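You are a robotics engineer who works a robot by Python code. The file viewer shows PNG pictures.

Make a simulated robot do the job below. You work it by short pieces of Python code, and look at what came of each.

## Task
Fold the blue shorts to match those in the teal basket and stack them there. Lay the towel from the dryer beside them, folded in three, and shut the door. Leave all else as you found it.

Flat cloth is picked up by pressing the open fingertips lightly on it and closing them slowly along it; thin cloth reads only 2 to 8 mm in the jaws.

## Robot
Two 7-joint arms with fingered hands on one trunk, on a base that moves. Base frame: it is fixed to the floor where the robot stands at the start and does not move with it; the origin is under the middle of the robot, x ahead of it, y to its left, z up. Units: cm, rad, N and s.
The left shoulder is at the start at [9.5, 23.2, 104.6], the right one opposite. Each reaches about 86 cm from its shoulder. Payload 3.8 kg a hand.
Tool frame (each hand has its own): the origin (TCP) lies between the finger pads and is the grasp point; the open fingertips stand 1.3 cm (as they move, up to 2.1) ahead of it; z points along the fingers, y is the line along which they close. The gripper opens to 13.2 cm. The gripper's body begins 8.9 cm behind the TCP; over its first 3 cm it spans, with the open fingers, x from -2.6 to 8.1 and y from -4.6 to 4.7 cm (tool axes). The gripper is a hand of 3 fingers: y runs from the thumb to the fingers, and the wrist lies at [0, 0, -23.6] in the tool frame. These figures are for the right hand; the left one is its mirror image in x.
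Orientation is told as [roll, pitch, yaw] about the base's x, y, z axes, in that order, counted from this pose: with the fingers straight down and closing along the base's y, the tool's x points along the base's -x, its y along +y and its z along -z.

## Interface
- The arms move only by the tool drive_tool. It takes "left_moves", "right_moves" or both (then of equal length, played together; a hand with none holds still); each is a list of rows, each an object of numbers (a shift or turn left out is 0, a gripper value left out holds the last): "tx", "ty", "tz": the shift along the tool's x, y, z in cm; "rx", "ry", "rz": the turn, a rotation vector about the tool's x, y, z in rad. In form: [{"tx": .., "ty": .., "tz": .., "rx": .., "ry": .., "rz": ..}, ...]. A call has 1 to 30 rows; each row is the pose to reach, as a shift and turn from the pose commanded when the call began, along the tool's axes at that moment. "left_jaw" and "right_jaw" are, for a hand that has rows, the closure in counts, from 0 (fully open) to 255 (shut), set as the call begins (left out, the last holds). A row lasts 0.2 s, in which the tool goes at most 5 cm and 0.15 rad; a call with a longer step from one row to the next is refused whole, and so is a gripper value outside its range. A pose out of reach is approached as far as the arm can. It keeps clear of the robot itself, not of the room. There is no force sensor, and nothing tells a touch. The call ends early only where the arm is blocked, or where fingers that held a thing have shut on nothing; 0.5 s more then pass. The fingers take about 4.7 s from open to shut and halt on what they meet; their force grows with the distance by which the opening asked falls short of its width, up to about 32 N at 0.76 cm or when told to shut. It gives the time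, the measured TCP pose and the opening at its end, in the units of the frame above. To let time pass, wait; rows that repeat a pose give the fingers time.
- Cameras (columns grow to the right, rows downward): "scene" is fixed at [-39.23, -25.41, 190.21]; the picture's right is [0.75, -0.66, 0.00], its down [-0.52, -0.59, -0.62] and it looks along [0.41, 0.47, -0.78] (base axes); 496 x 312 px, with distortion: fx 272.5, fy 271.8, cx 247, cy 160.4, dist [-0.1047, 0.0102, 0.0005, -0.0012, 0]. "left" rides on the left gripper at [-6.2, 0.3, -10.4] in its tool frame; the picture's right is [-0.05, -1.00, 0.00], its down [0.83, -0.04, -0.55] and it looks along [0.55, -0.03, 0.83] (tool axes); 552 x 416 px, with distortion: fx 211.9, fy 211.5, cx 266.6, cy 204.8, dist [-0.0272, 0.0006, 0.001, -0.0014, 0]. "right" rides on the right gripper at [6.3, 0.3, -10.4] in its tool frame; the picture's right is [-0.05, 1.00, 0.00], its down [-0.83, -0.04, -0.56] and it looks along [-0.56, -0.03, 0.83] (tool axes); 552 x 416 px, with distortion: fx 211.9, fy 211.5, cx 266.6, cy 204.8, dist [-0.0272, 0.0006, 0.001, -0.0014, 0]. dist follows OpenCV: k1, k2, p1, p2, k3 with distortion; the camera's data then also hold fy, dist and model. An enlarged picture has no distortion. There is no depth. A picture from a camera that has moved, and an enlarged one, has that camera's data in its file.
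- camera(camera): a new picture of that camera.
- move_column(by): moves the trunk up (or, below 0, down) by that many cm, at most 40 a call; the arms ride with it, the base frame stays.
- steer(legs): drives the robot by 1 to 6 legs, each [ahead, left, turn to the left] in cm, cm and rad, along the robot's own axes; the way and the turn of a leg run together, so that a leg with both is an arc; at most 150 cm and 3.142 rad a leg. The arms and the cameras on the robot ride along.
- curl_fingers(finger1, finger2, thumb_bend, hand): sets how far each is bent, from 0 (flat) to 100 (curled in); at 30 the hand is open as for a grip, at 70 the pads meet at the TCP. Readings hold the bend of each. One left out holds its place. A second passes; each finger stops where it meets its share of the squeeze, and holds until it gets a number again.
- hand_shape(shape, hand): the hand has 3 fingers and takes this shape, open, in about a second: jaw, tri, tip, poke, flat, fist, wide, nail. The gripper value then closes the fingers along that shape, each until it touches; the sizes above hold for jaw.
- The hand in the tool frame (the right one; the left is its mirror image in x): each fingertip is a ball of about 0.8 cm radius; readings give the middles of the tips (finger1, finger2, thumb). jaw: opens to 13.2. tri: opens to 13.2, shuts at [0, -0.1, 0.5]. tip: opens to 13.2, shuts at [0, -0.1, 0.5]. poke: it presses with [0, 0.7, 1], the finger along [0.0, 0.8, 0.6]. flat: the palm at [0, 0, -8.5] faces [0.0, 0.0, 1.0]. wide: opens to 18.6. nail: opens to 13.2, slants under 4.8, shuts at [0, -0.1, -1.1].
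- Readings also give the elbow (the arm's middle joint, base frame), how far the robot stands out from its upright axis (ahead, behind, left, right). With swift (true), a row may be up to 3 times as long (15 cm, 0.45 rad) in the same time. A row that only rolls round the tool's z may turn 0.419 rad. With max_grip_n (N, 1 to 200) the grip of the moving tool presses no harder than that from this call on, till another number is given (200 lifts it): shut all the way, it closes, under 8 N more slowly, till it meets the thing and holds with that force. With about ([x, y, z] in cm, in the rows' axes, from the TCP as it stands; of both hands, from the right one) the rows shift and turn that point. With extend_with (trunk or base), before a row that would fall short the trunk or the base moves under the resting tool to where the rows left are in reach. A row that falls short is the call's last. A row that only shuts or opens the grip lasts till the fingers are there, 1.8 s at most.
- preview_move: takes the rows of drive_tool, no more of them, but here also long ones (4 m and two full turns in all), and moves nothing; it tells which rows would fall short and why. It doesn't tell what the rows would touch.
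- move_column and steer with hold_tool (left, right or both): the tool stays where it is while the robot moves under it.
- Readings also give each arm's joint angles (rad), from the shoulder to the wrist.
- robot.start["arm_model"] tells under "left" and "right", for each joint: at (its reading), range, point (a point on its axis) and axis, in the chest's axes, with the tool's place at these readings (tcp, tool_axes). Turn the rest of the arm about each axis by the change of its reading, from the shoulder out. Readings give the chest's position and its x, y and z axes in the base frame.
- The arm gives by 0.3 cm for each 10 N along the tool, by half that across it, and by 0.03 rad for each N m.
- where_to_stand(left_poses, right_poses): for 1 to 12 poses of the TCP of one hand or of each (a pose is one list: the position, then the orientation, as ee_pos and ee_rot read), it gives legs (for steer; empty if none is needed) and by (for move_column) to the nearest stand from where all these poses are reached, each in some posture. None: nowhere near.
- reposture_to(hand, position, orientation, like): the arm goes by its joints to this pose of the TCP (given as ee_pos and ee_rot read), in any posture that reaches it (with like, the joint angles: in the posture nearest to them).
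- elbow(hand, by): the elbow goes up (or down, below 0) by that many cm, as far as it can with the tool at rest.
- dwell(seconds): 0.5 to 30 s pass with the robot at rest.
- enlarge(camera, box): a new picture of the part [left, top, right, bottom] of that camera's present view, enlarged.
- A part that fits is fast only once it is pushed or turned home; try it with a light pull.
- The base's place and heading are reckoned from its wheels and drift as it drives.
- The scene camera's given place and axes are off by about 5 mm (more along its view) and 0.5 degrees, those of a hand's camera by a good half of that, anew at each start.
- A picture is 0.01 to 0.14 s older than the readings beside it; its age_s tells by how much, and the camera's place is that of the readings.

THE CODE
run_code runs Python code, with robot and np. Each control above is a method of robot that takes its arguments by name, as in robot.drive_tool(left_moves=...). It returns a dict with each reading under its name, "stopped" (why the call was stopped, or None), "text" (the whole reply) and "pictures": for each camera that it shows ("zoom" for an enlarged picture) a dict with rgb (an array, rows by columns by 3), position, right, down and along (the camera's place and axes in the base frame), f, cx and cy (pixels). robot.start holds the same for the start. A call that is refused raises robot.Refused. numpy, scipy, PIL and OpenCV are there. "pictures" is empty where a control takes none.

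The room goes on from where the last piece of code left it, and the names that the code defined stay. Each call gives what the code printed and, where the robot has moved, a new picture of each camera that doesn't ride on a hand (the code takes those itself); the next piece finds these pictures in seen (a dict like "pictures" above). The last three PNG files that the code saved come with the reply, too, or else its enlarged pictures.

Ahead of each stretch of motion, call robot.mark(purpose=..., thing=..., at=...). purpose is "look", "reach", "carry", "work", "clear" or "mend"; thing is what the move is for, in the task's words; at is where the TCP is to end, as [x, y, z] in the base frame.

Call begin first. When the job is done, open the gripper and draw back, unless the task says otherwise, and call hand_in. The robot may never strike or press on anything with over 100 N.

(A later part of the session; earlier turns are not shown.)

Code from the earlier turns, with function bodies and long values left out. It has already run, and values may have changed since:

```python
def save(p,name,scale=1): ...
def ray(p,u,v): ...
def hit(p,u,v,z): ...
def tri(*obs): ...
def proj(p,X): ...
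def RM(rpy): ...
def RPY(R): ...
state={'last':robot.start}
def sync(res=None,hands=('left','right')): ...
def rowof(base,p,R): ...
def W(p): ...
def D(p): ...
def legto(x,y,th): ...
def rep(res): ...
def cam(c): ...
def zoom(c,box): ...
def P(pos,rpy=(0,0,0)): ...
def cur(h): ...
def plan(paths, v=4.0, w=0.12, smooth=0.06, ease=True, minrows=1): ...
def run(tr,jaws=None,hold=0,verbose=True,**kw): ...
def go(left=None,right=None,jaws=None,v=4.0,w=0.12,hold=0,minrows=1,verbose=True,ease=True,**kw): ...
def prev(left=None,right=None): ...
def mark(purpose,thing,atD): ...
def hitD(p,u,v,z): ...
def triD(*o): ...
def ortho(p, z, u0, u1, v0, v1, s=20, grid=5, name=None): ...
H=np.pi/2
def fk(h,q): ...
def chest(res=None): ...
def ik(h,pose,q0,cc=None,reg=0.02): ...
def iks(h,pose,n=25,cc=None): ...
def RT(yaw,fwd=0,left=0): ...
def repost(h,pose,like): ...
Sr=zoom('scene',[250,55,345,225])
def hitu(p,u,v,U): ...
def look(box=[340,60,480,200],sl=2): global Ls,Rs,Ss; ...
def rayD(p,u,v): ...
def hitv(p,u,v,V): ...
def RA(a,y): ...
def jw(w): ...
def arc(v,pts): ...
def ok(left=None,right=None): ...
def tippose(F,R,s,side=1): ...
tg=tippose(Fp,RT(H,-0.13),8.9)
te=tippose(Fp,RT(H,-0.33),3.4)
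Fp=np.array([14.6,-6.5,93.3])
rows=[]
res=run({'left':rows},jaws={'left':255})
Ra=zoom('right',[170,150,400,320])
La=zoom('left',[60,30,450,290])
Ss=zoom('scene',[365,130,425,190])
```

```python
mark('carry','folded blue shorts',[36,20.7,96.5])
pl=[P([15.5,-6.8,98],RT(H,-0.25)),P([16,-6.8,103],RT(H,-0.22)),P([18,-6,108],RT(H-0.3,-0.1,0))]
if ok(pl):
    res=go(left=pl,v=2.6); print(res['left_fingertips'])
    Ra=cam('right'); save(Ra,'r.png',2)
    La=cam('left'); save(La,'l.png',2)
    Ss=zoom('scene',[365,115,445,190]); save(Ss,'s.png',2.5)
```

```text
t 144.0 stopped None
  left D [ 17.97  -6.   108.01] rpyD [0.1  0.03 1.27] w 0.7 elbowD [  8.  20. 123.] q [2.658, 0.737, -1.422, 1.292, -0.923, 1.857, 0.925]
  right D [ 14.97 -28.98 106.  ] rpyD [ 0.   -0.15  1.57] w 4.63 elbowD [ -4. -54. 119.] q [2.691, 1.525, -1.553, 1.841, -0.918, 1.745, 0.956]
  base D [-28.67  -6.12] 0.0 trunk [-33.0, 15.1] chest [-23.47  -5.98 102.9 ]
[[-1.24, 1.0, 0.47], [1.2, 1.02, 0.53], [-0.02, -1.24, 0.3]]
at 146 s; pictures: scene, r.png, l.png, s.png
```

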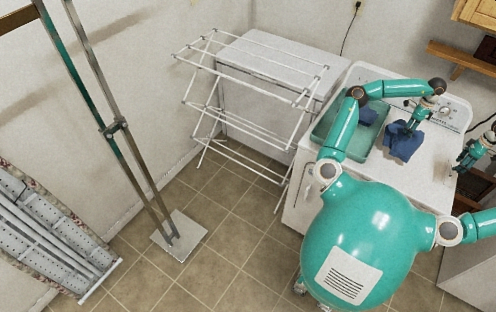

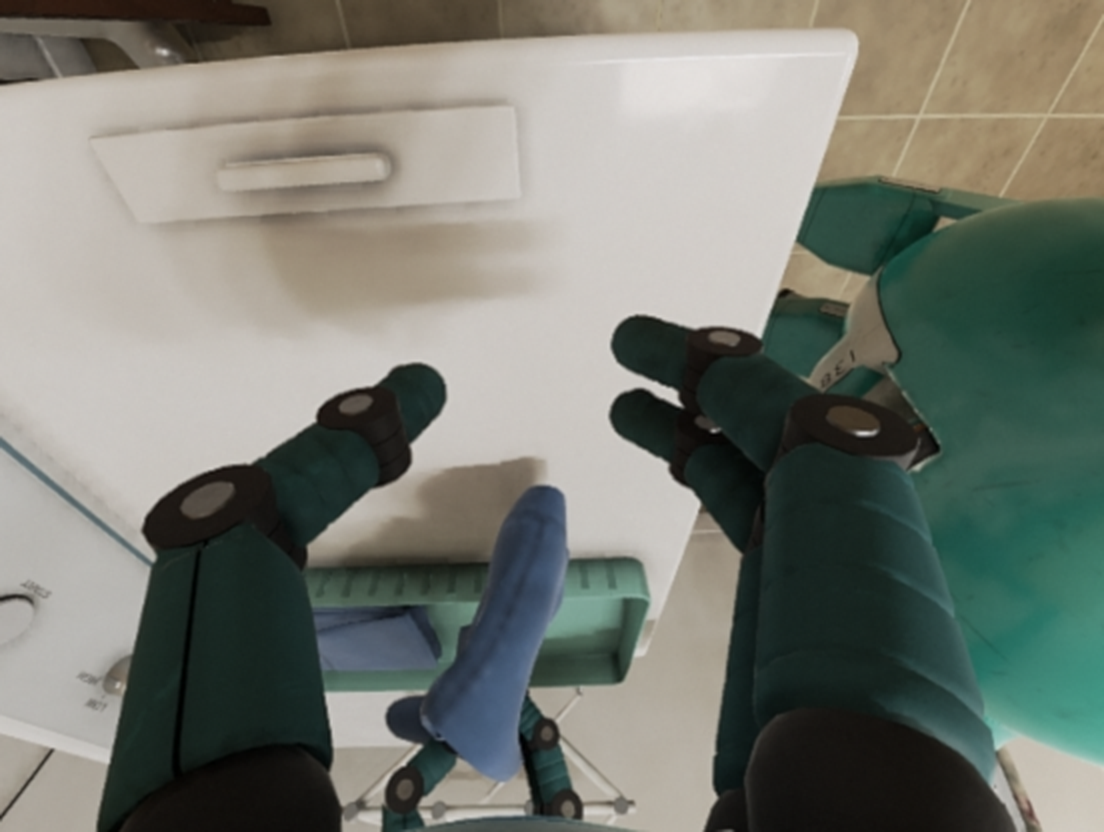

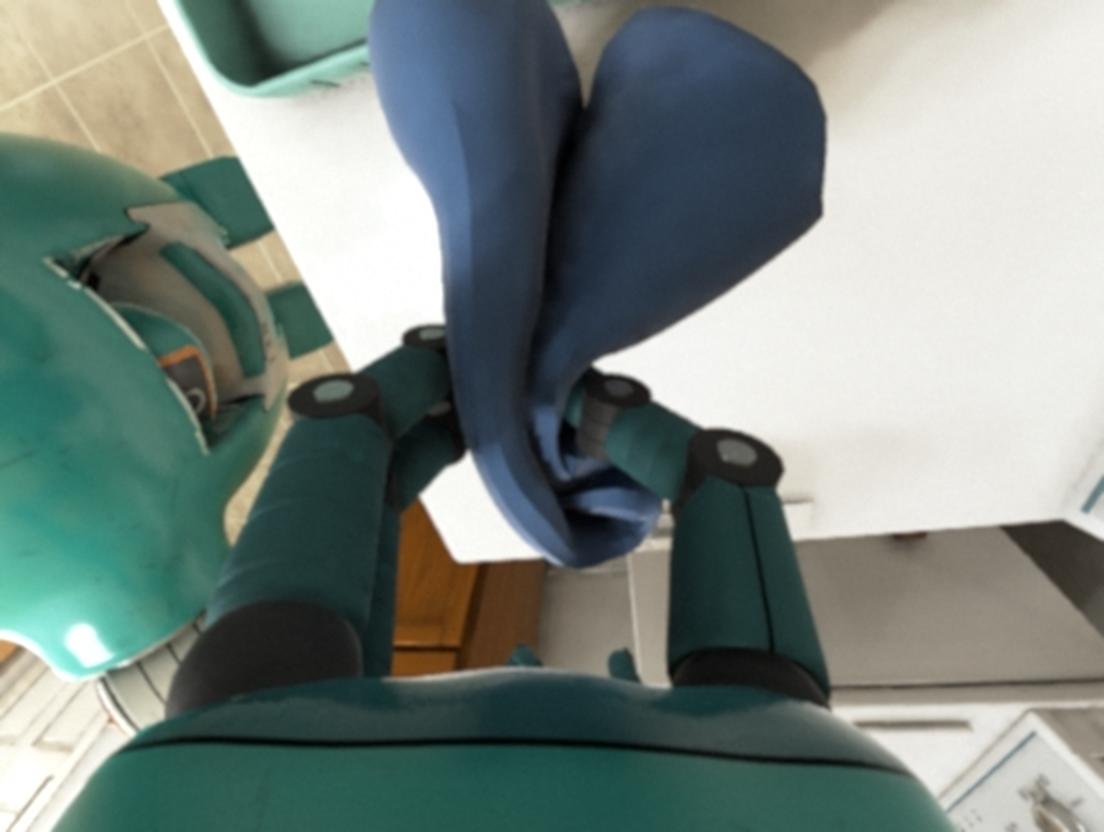

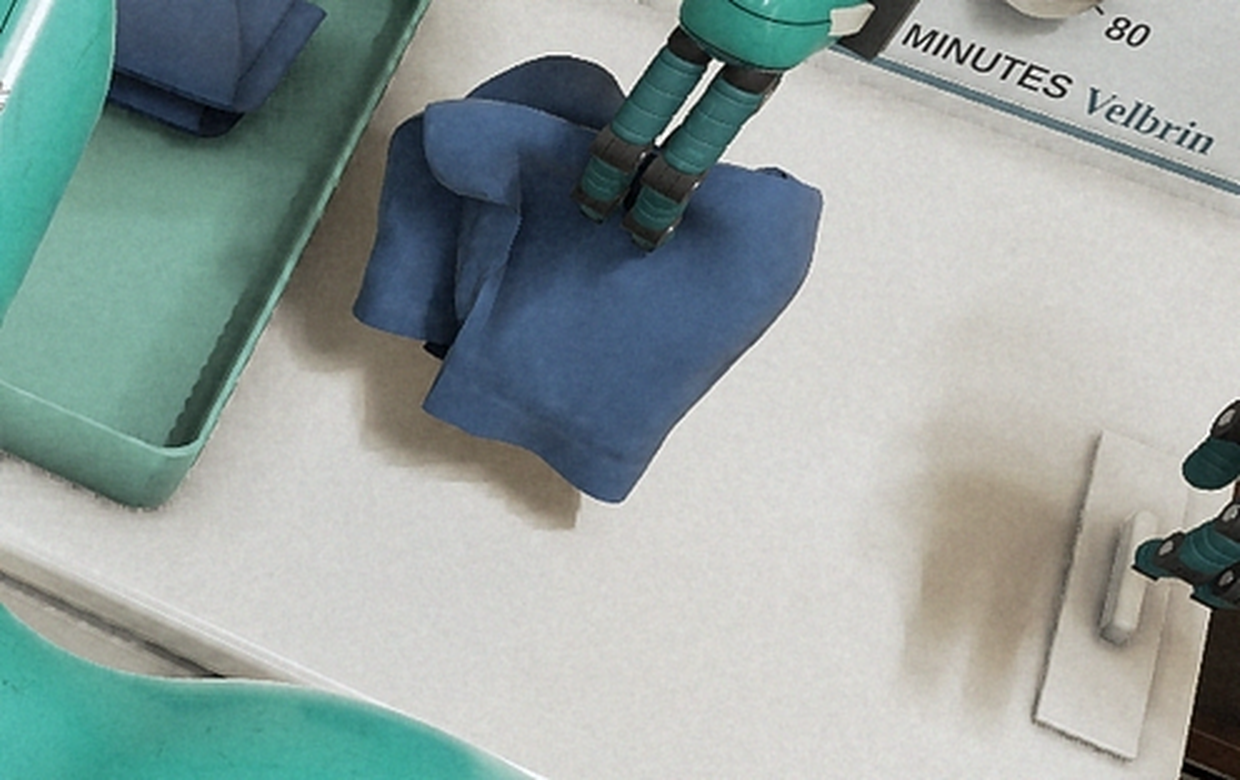

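```python
X,e=triD((Ss,620/2.5,500/2.5),(Ra,548/2,488/2)); print(X,e)
pD,RDl=cur('left'); print('in tool',RDl.T@(X-pD))
pl=[P([24,-1,111],RT(0.7,0.1,-0.05)),P([32,9,111],RT(-0.3,0.25,-0.1)),P([39,17,110.5],RT(-1.15,0.42,-0.03)),P([42,20.7,109.5],RT(-H,0.5))]
print(ok(pl+[P([41,20.7,105],RT(-H,0.6)),P([36,20.7,96.5],RT(-H,0.8))]))
q=state['last']['left_joint angles']
for p_ in pl+[P([36,20.7,96.5],RT(-H,0.8))]:
    q,e,m,el=ik('left',p_,q); print(q,round(e,2),round(m,2),el)
```

```text
[ 14.17 -11.49  95.66] [0.58, 0.58]
in tool [ 6.01  0.84 12.66]
True
[ 2.68  0.86 -1.43  1.28 -1.09  1.81  0.2 ] 0.0 0.19 [  6.62  23.49 123.3 ]
[ 2.58  1.04 -1.4   1.23 -1.27  1.74 -1.07] 0.0 0.27 [  6.17  29.4  120.82]
[ 2.5   1.1  -1.36  1.12 -1.49  1.64 -2.13] 0.0 0.36 [  6.37  31.42 118.77]
[ 2.44  1.13 -1.33  1.09 -1.58  1.56 -2.63] 0.0 0.37 [  6.43  32.6  117.39]
[ 2.02  1.51 -1.21  1.98 -2.    1.19 -2.07] 0.0 0.54 [ -0.41  43.24 110.27]
at 146 s; pictures: scene
```

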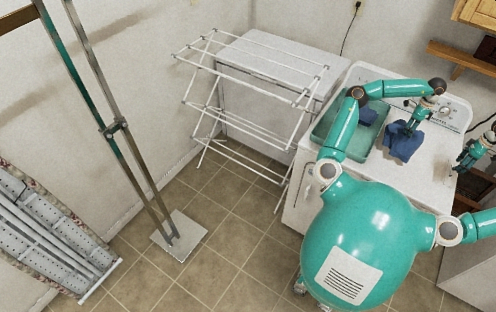

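```python
pl=[P([24,-1,111],RT(0.7,0.1,-0.05)),P([32,9,111.5],RT(-0.3,0.25,-0.1)),P([38,17,111],RT(-1.15,0.4,-0.03)),P([40.5,20.7,110],RT(-H,0.45))]
pr=[P([17,-26,106],RT(H,0,0.15)),P([23,-20,106],RT(H,0.1,0.25)),P([29,-13,106],RT(H,0.2,0.35)),P([32,-9,105],RT(H,0.25,0.4))]
if ok(pl):
    res=go(left=pl,v=3.2,w=0.13,hold=1); print(res['left_fingertips'])
    La=cam('left'); save(La,'l.png',2)
    Ss=zoom('scene',[325,75,400,140]); save(Ss,'s.png',2.5)
    Ra=zoom('right',[120,280,300,416]); save(Ra,'r.png',2)
```

```text
t 151.0 stopped None
  left D [ 40.56  20.73 110.03] rpyD [ 0.45  0.   -1.57] w 0.7 elbowD [  6.  32. 118.] q [2.435, 1.126, -1.29, 1.086, -1.581, 1.641, -2.639]
  right D [ 14.97 -28.97 106.  ] rpyD [ 0.   -0.15  1.57] w 4.63 elbowD [ -4. -54. 119.] q [2.691, 1.527, -1.553, 1.843, -0.918, 1.745, 0.956]
  base D [-28.67  -6.12] 0.0 trunk [-33.0, 15.1] chest [-23.47  -5.97 102.94]
[[-1.17, 1.0, 0.66], [1.2, 1.02, 0.53], [-0.02, -1.24, 0.3]]
at 152 s; pictures: scene, l.png, s.png, r.png
```

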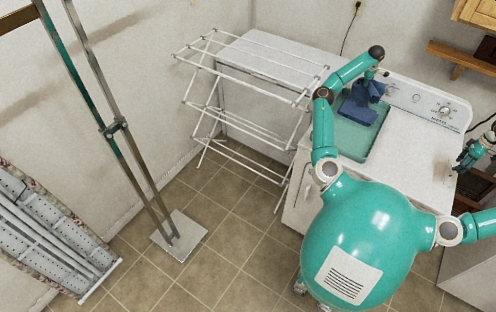

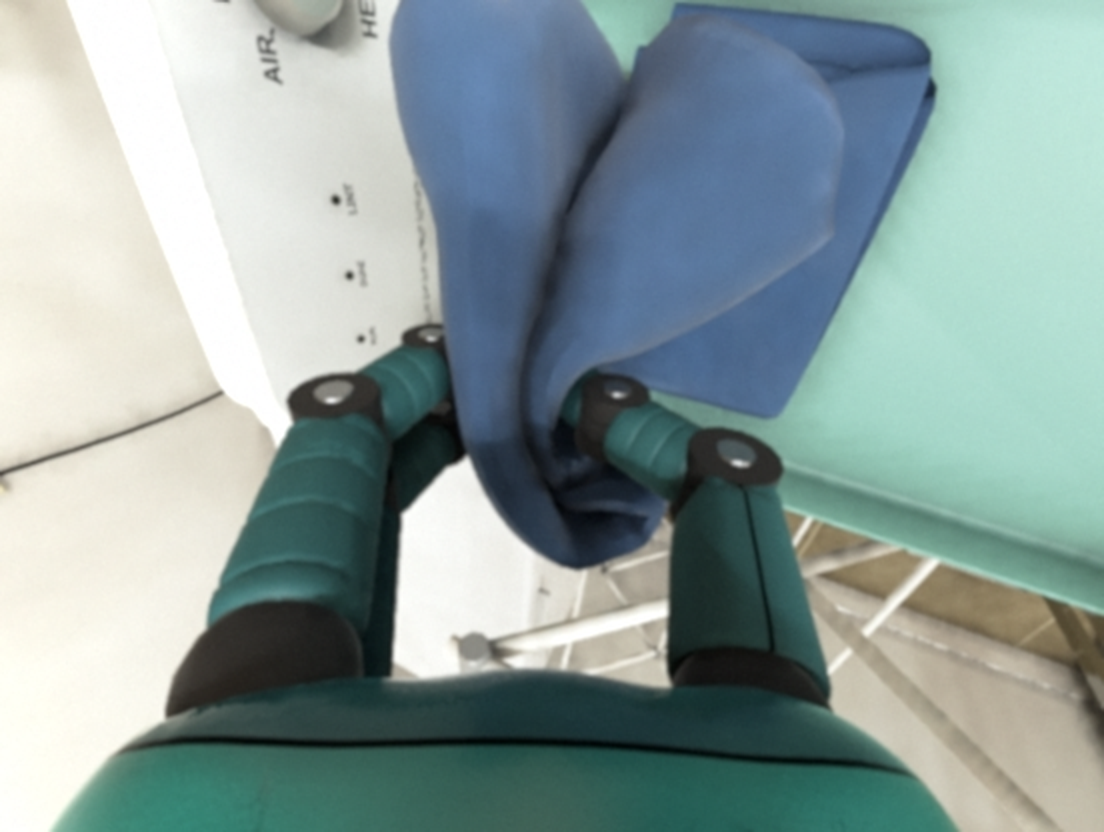

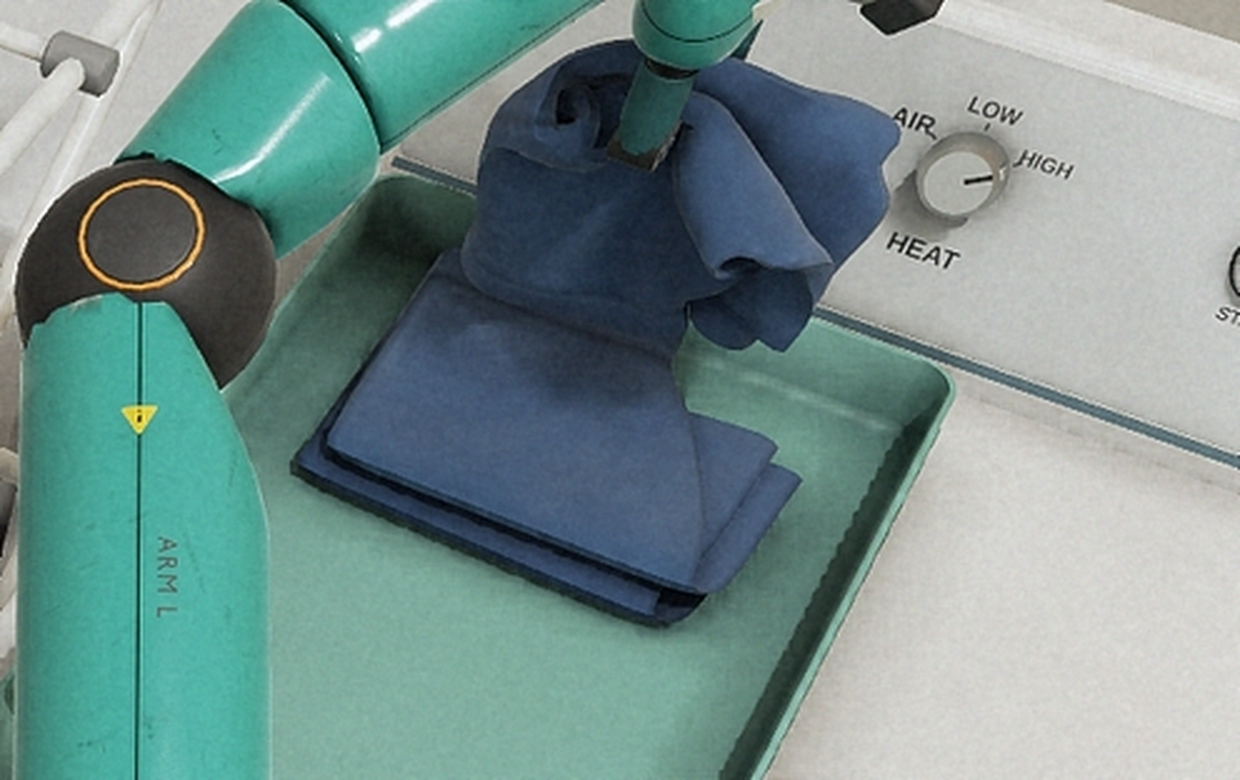

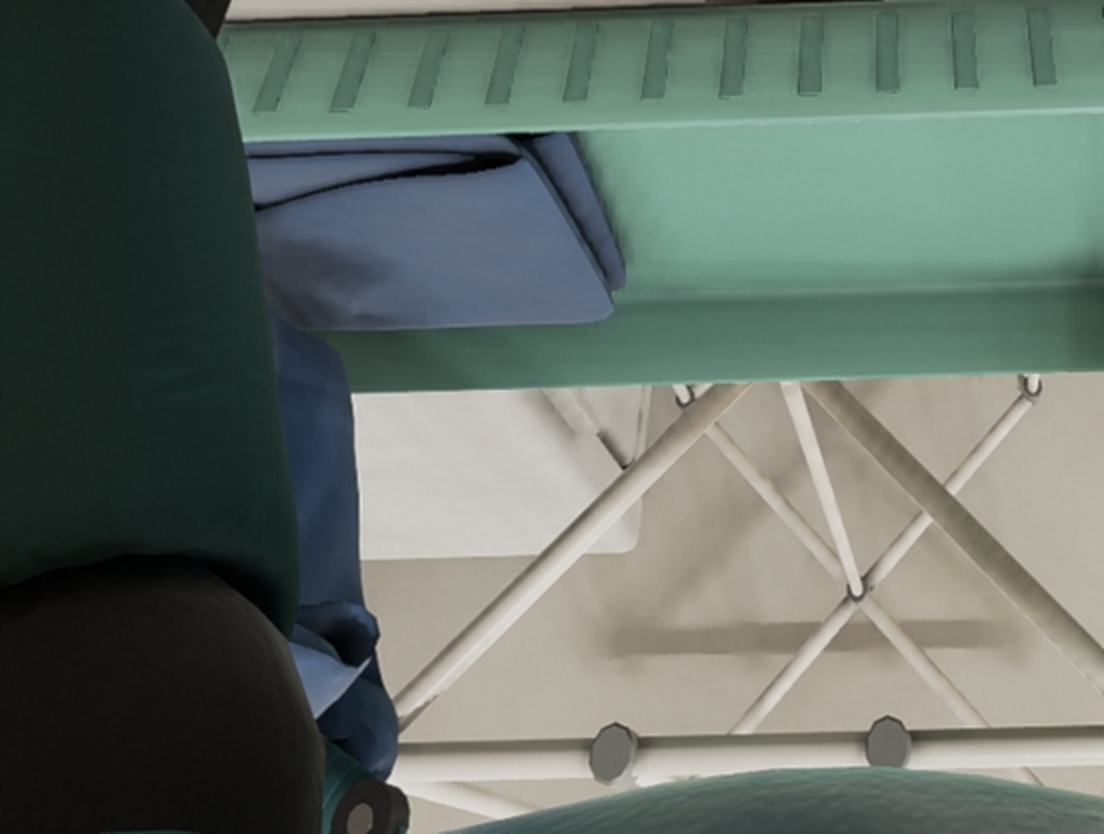

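```python
for z_ in (96,98,100): print(z_,hitD(Ss,470/2.5,280/2.5,z_),hitD(Ss,675/2.5,360/2.5,z_))
pl=[P([41.3,21,106.5],RT(-H,0.58)),P([40,21,103],RT(-H,0.62))]
if ok(pl):
    res=go(left=pl,v=2.0,w=0.13)
    La=cam('left'); save(La,'l.png',2)
    Ss=zoom('scene',[315,75,400,140]); save(Ss,'s.png',2.5)
```

```text
96 [43.68 26.57 96.  ] [43.3  16.44 96.  ]
98 [40.88 26.19 98.  ] [40.51 16.28 98.  ]
100 [ 38.09  25.81 100.  ] [ 37.72  16.11 100.  ]
t 153.6 stopped None
  left D [ 39.97  20.91 103.03] rpyD [ 0.62 -0.01 -1.57] w 0.68 elbowD [  4.  39. 114.] q [2.253, 1.333, -1.279, 1.538, -1.7, 1.368, -2.396]
  right D [ 14.96 -28.99 106.  ] rpyD [ 0.   -0.15  1.57] w 4.63 elbowD [ -4. -54. 119.] q [2.691, 1.527, -1.553, 1.843, -0.918, 1.745, 0.956]
  base D [-28.67  -6.12] 0.0 trunk [-33.0, 15.1] chest [-23.48  -5.97 102.94]
at 154 s; pictures: scene, l.png, s.png
```

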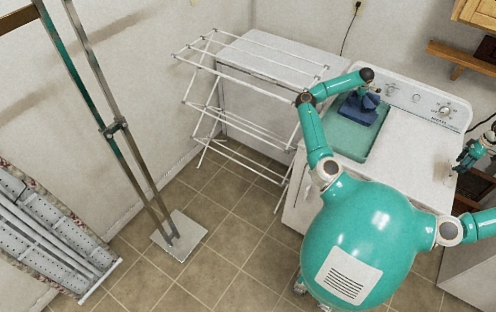

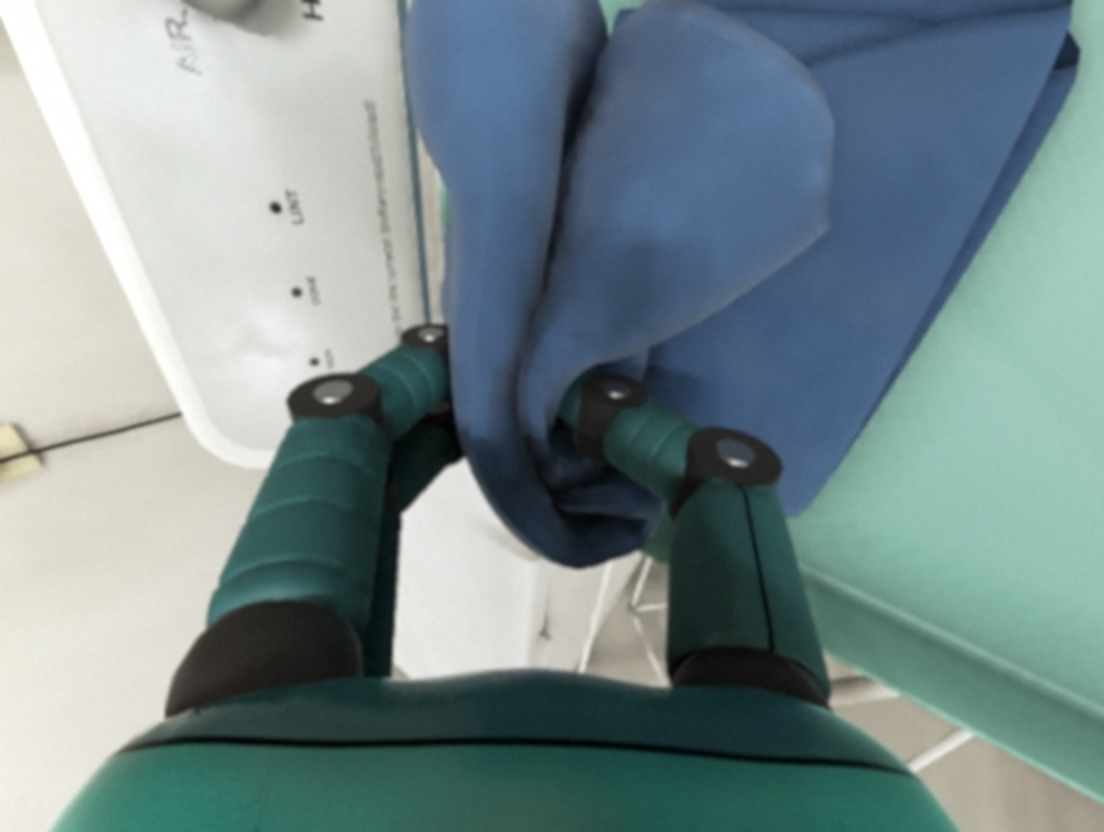

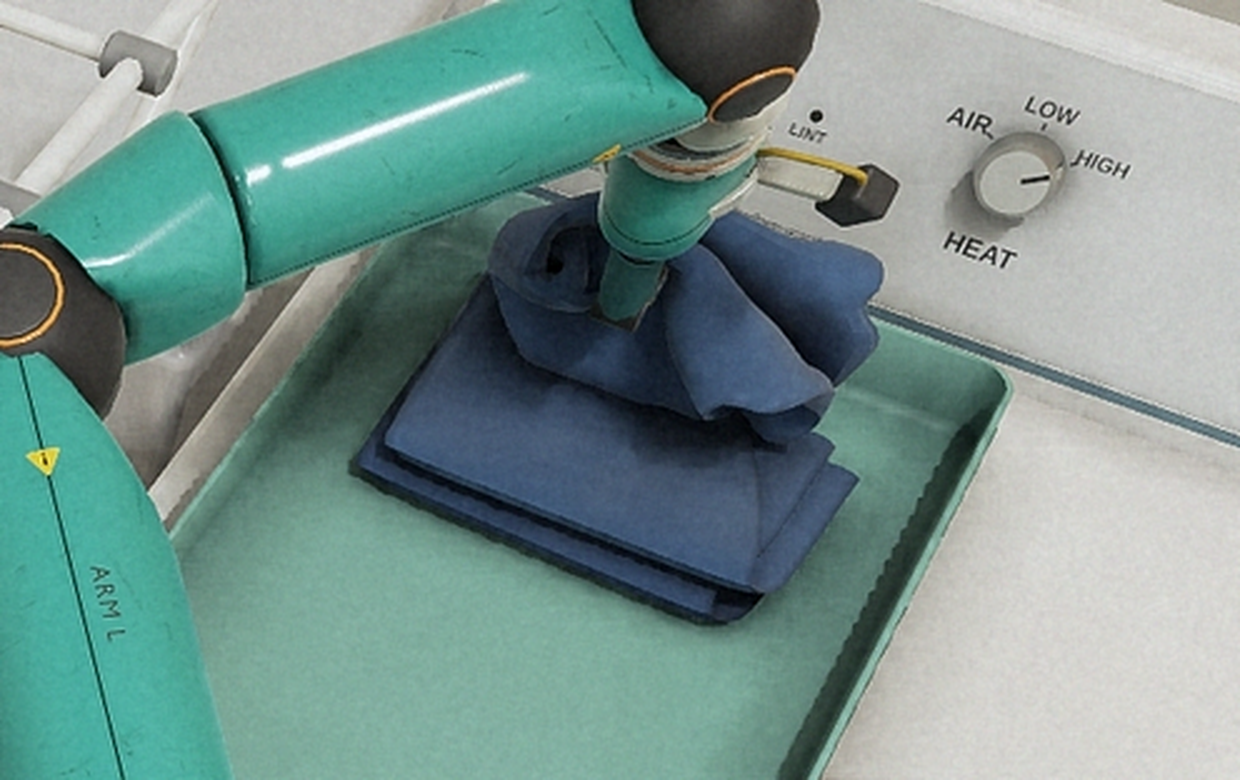

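```python
Sr2=zoom('scene',[250,55,345,225])
print('rack diff',np.abs(Sr2['rgb'][20:110,20:215].astype(float)-Sr['rgb'][20:110,20:215]).mean())
mark('mend','folded blue shorts (land the waist edge farther back)',[46,21.5,108])
res=robot.elbow(hand='left',by=8); rep(res)
pl=[P([41,21,108.5],RT(-H,0.6)),P([46,21.7,108.5],RT(-H,0.62))]
if ok(pl):
    res=go(left=pl,v=2.5,w=0.13)
    La=cam('left'); save(La,'l.png',2)
    Ss=zoom('scene',[315,70,400,135]); save(Ss,'s.png',2.5)
    save(Sr2,'rack.png',2)
```

```text
rack diff 2.9106742640075973
t 155.2 stopped None
  left D [ 40.06  20.88 103.07] rpyD [ 0.62 -0.   -1.57] w 0.68 elbowD [  1.  36. 122.] q [2.765, 1.299, -2.056, 1.529, -1.412, 1.047, -2.405]
  right D [ 14.95 -29.   106.  ] rpyD [ 0.   -0.15  1.57] w 4.63 elbowD [ -4. -54. 119.] q [2.69, 1.527, -1.555, 1.843, -0.92, 1.744, 0.956]
  base D [-28.67  -6.13] 0.0 trunk [-33.0, 15.1] chest [-23.51  -5.99 102.99]
t 157.2 stopped None
  left D [ 45.98  21.72 108.53] rpyD [ 0.62 -0.   -1.57] w 0.67 elbowD [  5.  32. 120.] q [2.594, 1.133, -1.765, 1.072, -1.389, 1.227, -2.663]
  right D [ 14.98 -28.96 106.  ] rpyD [ 0.   -0.15  1.57] w 4.63 elbowD [ -4. -54. 119.] q [2.69, 1.527, -1.553, 1.843, -0.92, 1.744, 0.956]
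  base D [-28.67  -6.12] 0.0 trunk [-33.0, 15.1] chest [-23.48  -5.95 102.98]
at 158 s; pictures: scene, l.png, s.png, rack.png
```

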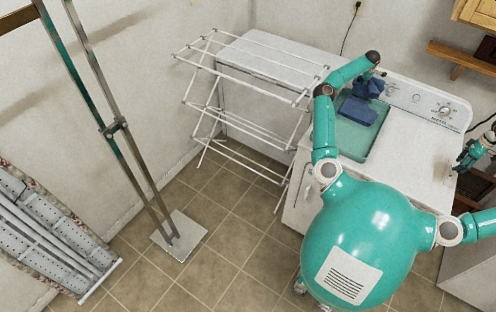

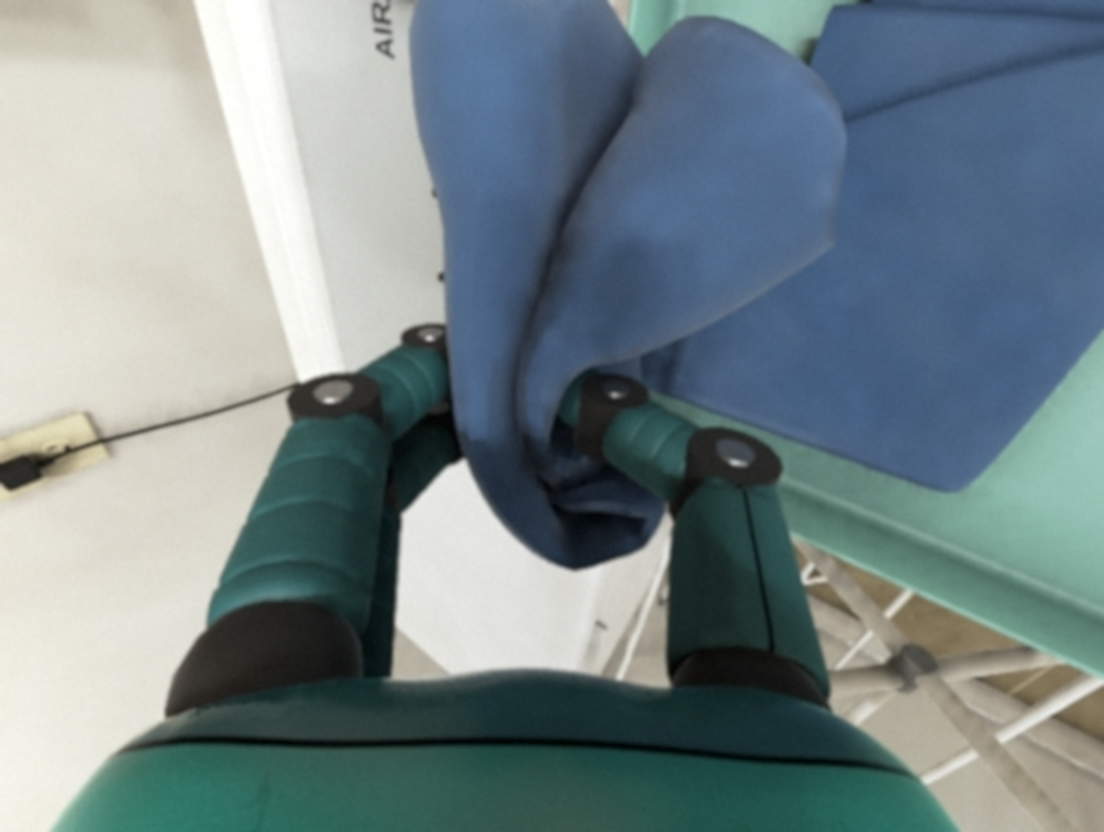

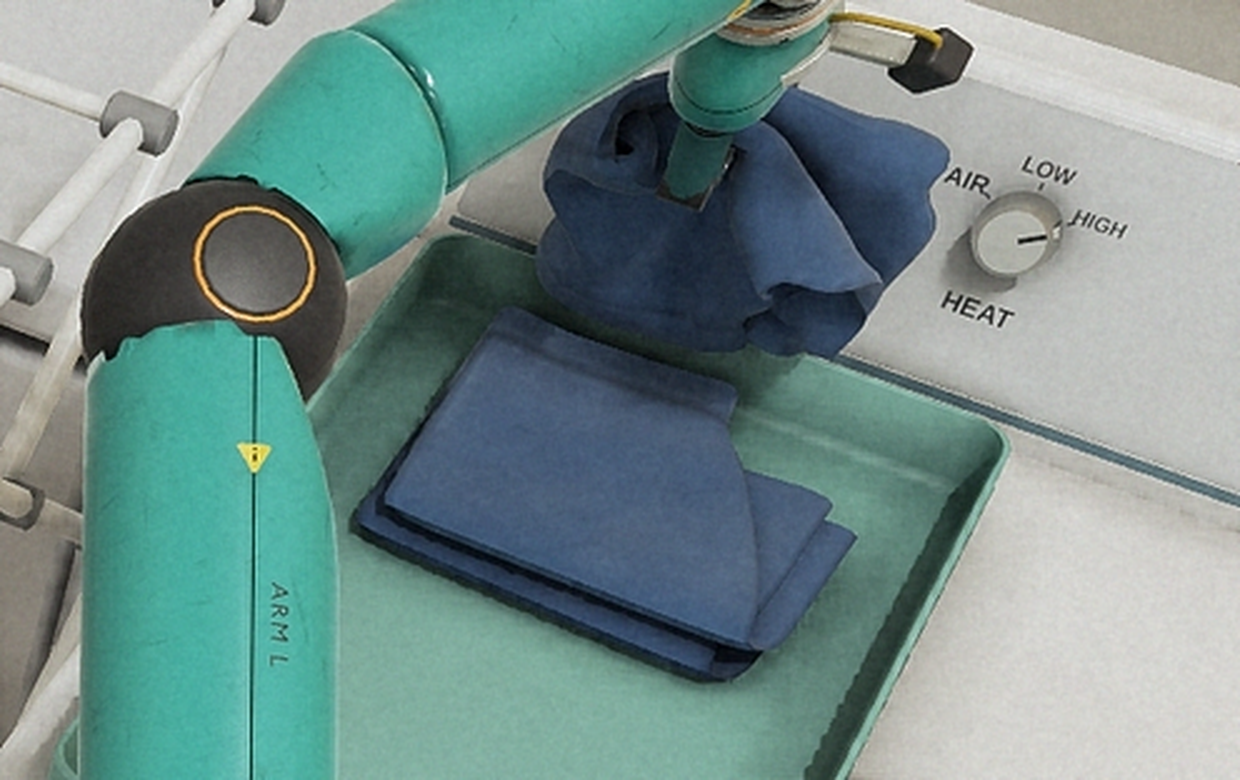

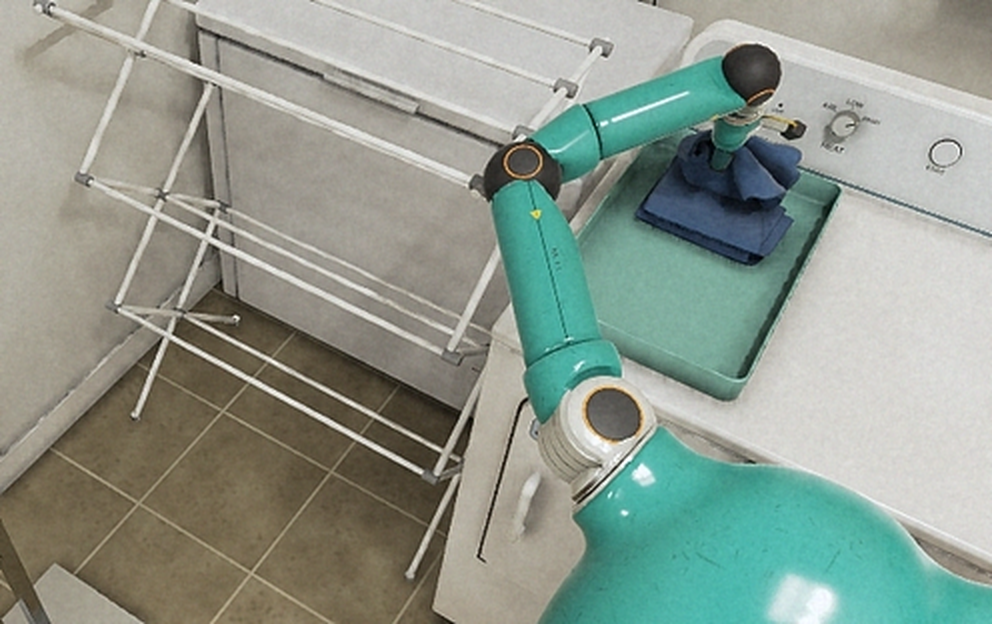

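```python
for z_ in (95.5,96.5,97.5): print(z_,hitD(Ss,548/2.5,288/2.5,z_),hitD(Ss,745/2.5,348/2.5,z_))
mark('carry','folded blue shorts',[35.6,21.7,96.6])
pl=[P([45.6,21.7,106.8],RT(-H,0.58)),P([43.3,21.7,106],RT(-H,0.55)),P([39.7,21.7,103.8],RT(-H,0.55))]
if ok(pl):
    res=go(left=pl,v=1.8,w=0.13)
    La=cam('left'); save(La,'l.png',2)
    Ss=zoom('scene',[315,70,400,135]); save(Ss,'s.png',2.5)
```

```text
95.5 [48.78 27.18 95.5 ] [49.56 17.57 95.5 ]
96.5 [47.33 26.99 96.5 ] [48.11 17.47 96.5 ]
97.5 [45.89 26.79 97.5 ] [46.66 17.38 97.5 ]
t 159.9 stopped None
  left D [ 39.74  21.69 103.86] rpyD [ 0.55 -0.   -1.57] w 0.67 elbowD [  2.  37. 119.] q [2.602, 1.312, -1.782, 1.449, -1.443, 1.239, -2.47]
  right D [ 14.95 -28.98 106.  ] rpyD [ 0.   -0.15  1.57] w 4.63 elbowD [ -4. -54. 119.] q [2.69, 1.527, -1.553, 1.843, -0.92, 1.744, 0.956]
  base D [-28.67  -6.12] 0.0 trunk [-33.0, 15.1] chest [-23.49  -5.95 102.98]
at 160 s; pictures: scene, l.png, s.png
```

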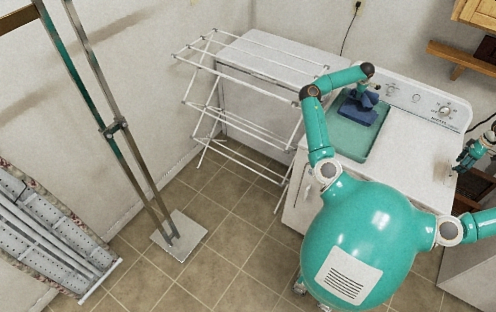

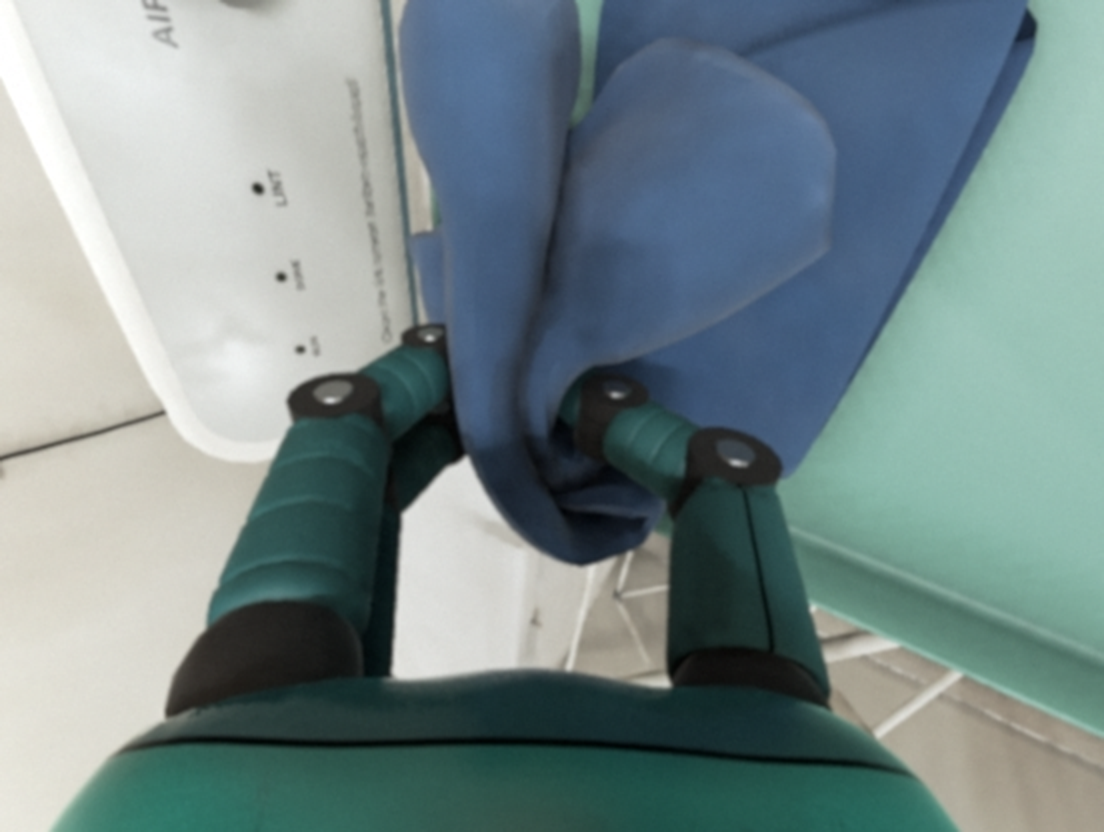

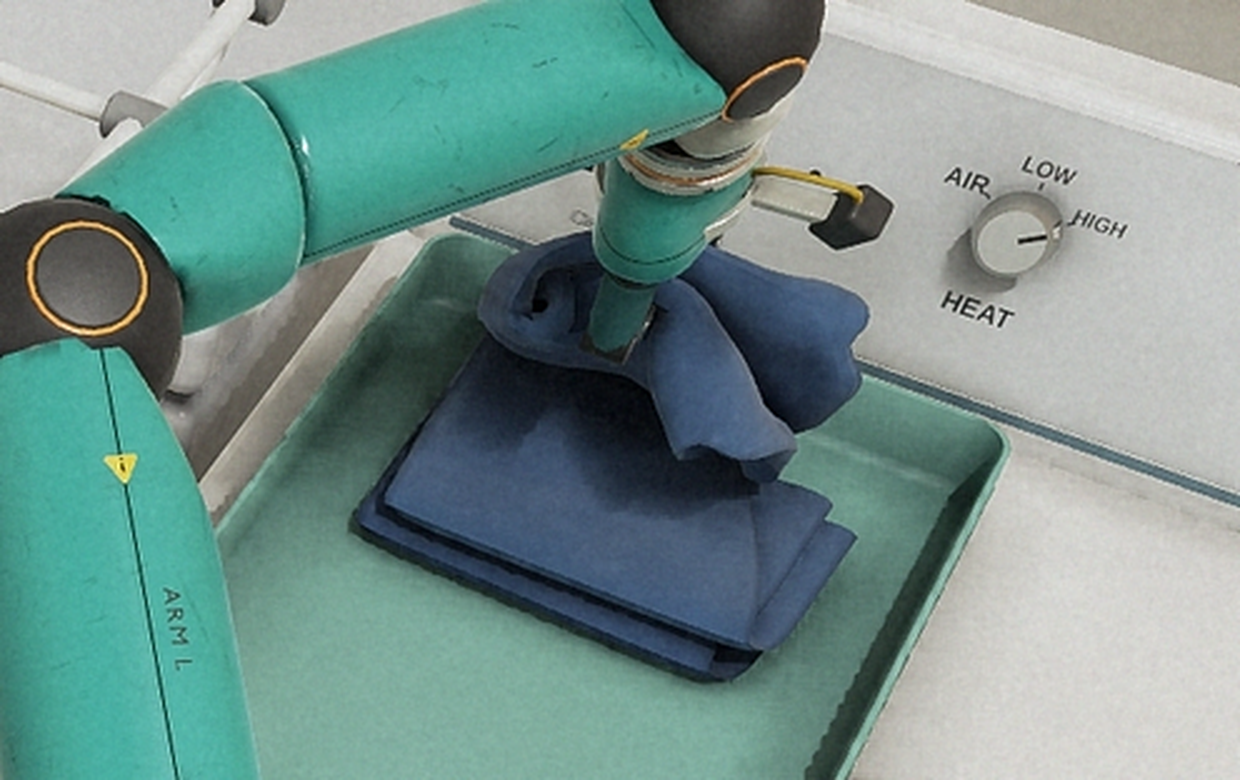

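```python
res=robot.elbow(hand='left',by=4); rep(res)
pl=[P([37,21.7,100.6],RT(-H,0.56)),P([35.4,21.7,96.8],RT(-H,0.58))]
if ok(pl):
    res=go(left=pl,v=1.8,w=0.13)
    La=cam('left'); save(La,'l.png',2)
    Ss=zoom('scene',[315,75,400,140]); save(Ss,'s.png',2.5)
    Ra=zoom('right',[130,280,260,380]); save(Ra,'r.png',2)
```

```text
t 161.7 stopped None
  left D [ 39.76  21.63 103.8 ] rpyD [ 0.55 -0.   -1.57] w 0.67 elbowD [  1.  35. 124.] q [2.854, 1.239, -2.199, 1.438, -1.237, 1.058, -2.519]
  right D [ 14.97 -28.97 106.  ] rpyD [ 0.   -0.15  1.57] w 4.63 elbowD [ -4. -54. 119.] q [2.688, 1.527, -1.555, 1.845, -0.92, 1.742, 0.956]
  base D [-28.67  -6.12] 0.0 trunk [-33.0, 15.1] chest [-23.49  -5.95 103.04]
t 163.3 stopped None
  left D [35.51 21.66 97.14] rpyD [ 0.59 -0.   -1.57] w 0.67 elbowD [ -1.  40. 118.] q [2.627, 1.452, -1.929, 1.791, -1.59, 1.077, -2.248]
  right D [ 14.92 -28.98 105.99] rpyD [ 0.   -0.15  1.57] w 4.63 elbowD [ -4. -54. 119.] q [2.69, 1.527, -1.553, 1.843, -0.92, 1.744, 0.956]
  base D [-28.67  -6.12] 0.0 trunk [-33.0, 15.1] chest [-23.52  -5.96 102.95]
   left off cmd by [ 0.11 -0.04  0.34]
at 165 s; pictures: scene, l.png, s.png, r.png
```

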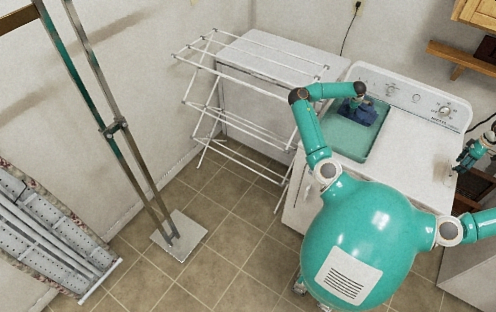

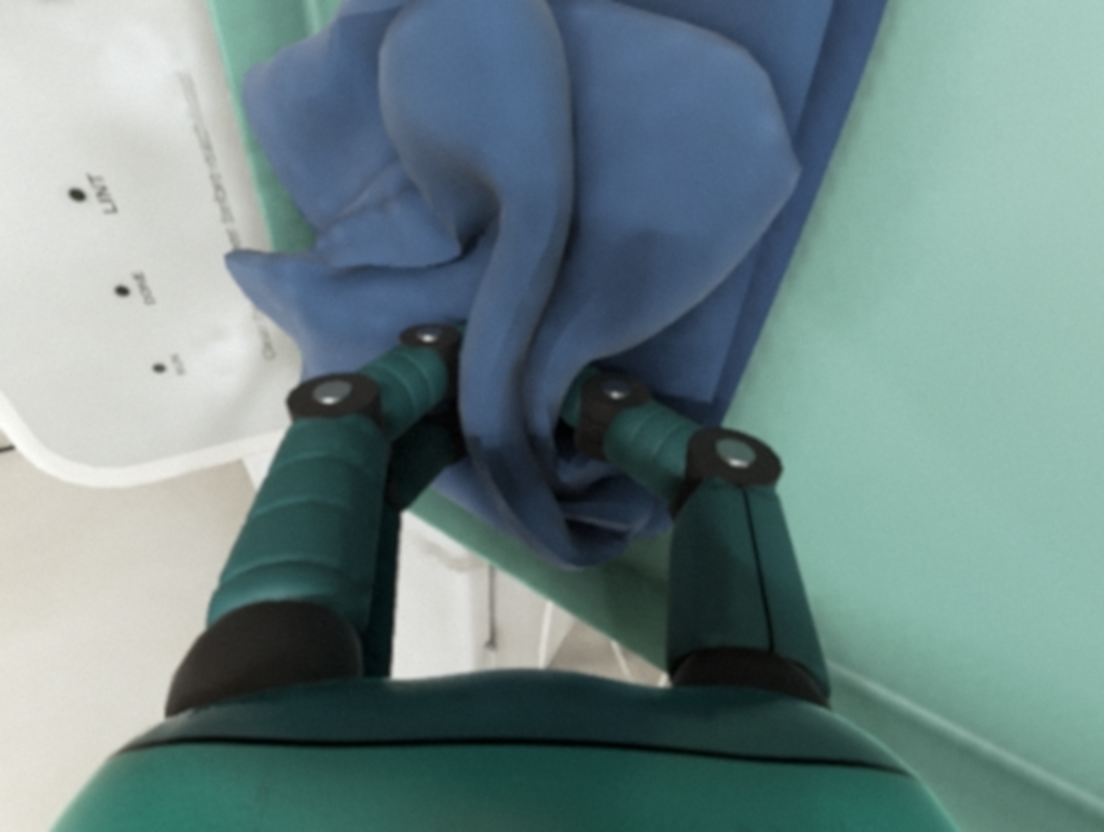

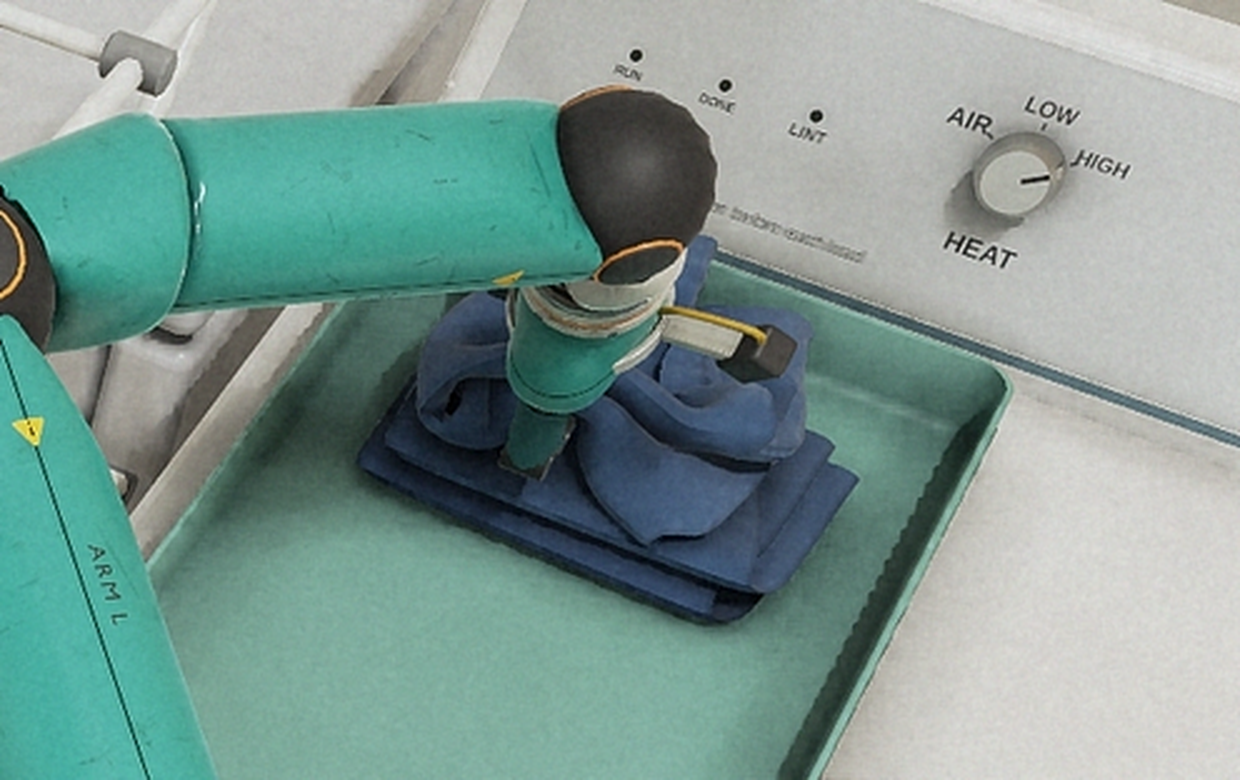

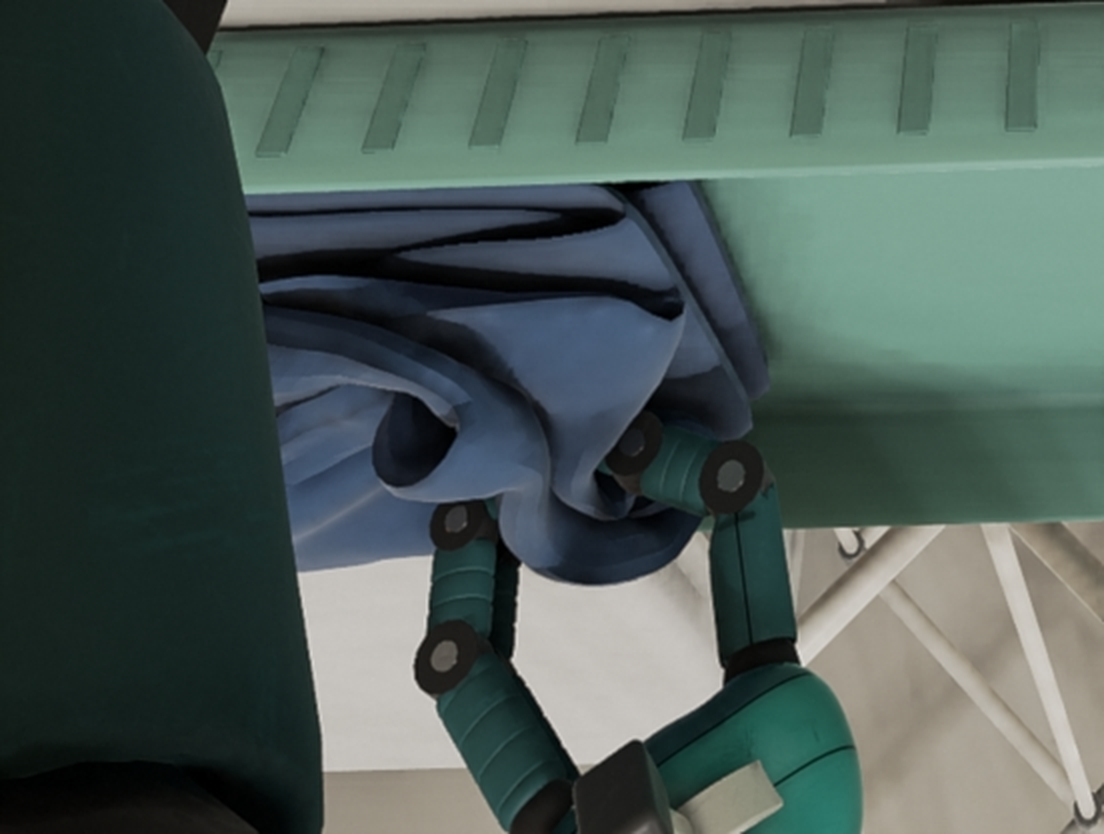

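```python
mark('clear','folded blue shorts',[27,14,108])
a=[P([35.2,21.7,97.5],RT(-H,0.56)),P([34.9,21.7,97.8],RT(-H,0.54)),P([34.6,21.7,98.1],RT(-H,0.52)),P([34.3,21.7,98.3],RT(-H,0.5)),P([34,21.7,98.4],RT(-H,0.48))]
res=run({'left':a},jaws={'left':jw(4.5)},verbose=False)
pl=[P([31,21.5,98.8],RT(-H,0.36)),P([28,20.5,101.5],RT(-H,0.2)),P([28,15,107],RT(-H,0.15))]
if ok(pl):
    res=go(left=pl,v=2.5)
    La=cam('left'); save(La,'l.png',2)
    Ss=zoom('scene',[325,80,395,135]); save(Ss,'s.png',2.5)
    Ra=zoom('right',[130,280,260,380]); save(Ra,'r.png',2)
```

```text
t 168.6 stopped None
  left D [ 28.02  14.92 106.99] rpyD [ 0.16 -0.   -1.57] w 4.57 elbowD [  3.  34. 122.] q [2.7, 1.208, -1.682, 1.445, -1.145, 1.691, -2.36]
  right D [ 14.97 -28.97 106.  ] rpyD [ 0.   -0.15  1.57] w 4.63 elbowD [ -4. -54. 119.] q [2.691, 1.525, -1.553, 1.841, -0.918, 1.745, 0.956]
  base D [-28.67  -6.12] 0.0 trunk [-33.0, 15.1] chest [-23.47  -5.96 102.91]
at 169 s; pictures: scene, l.png, s.png, r.png
```

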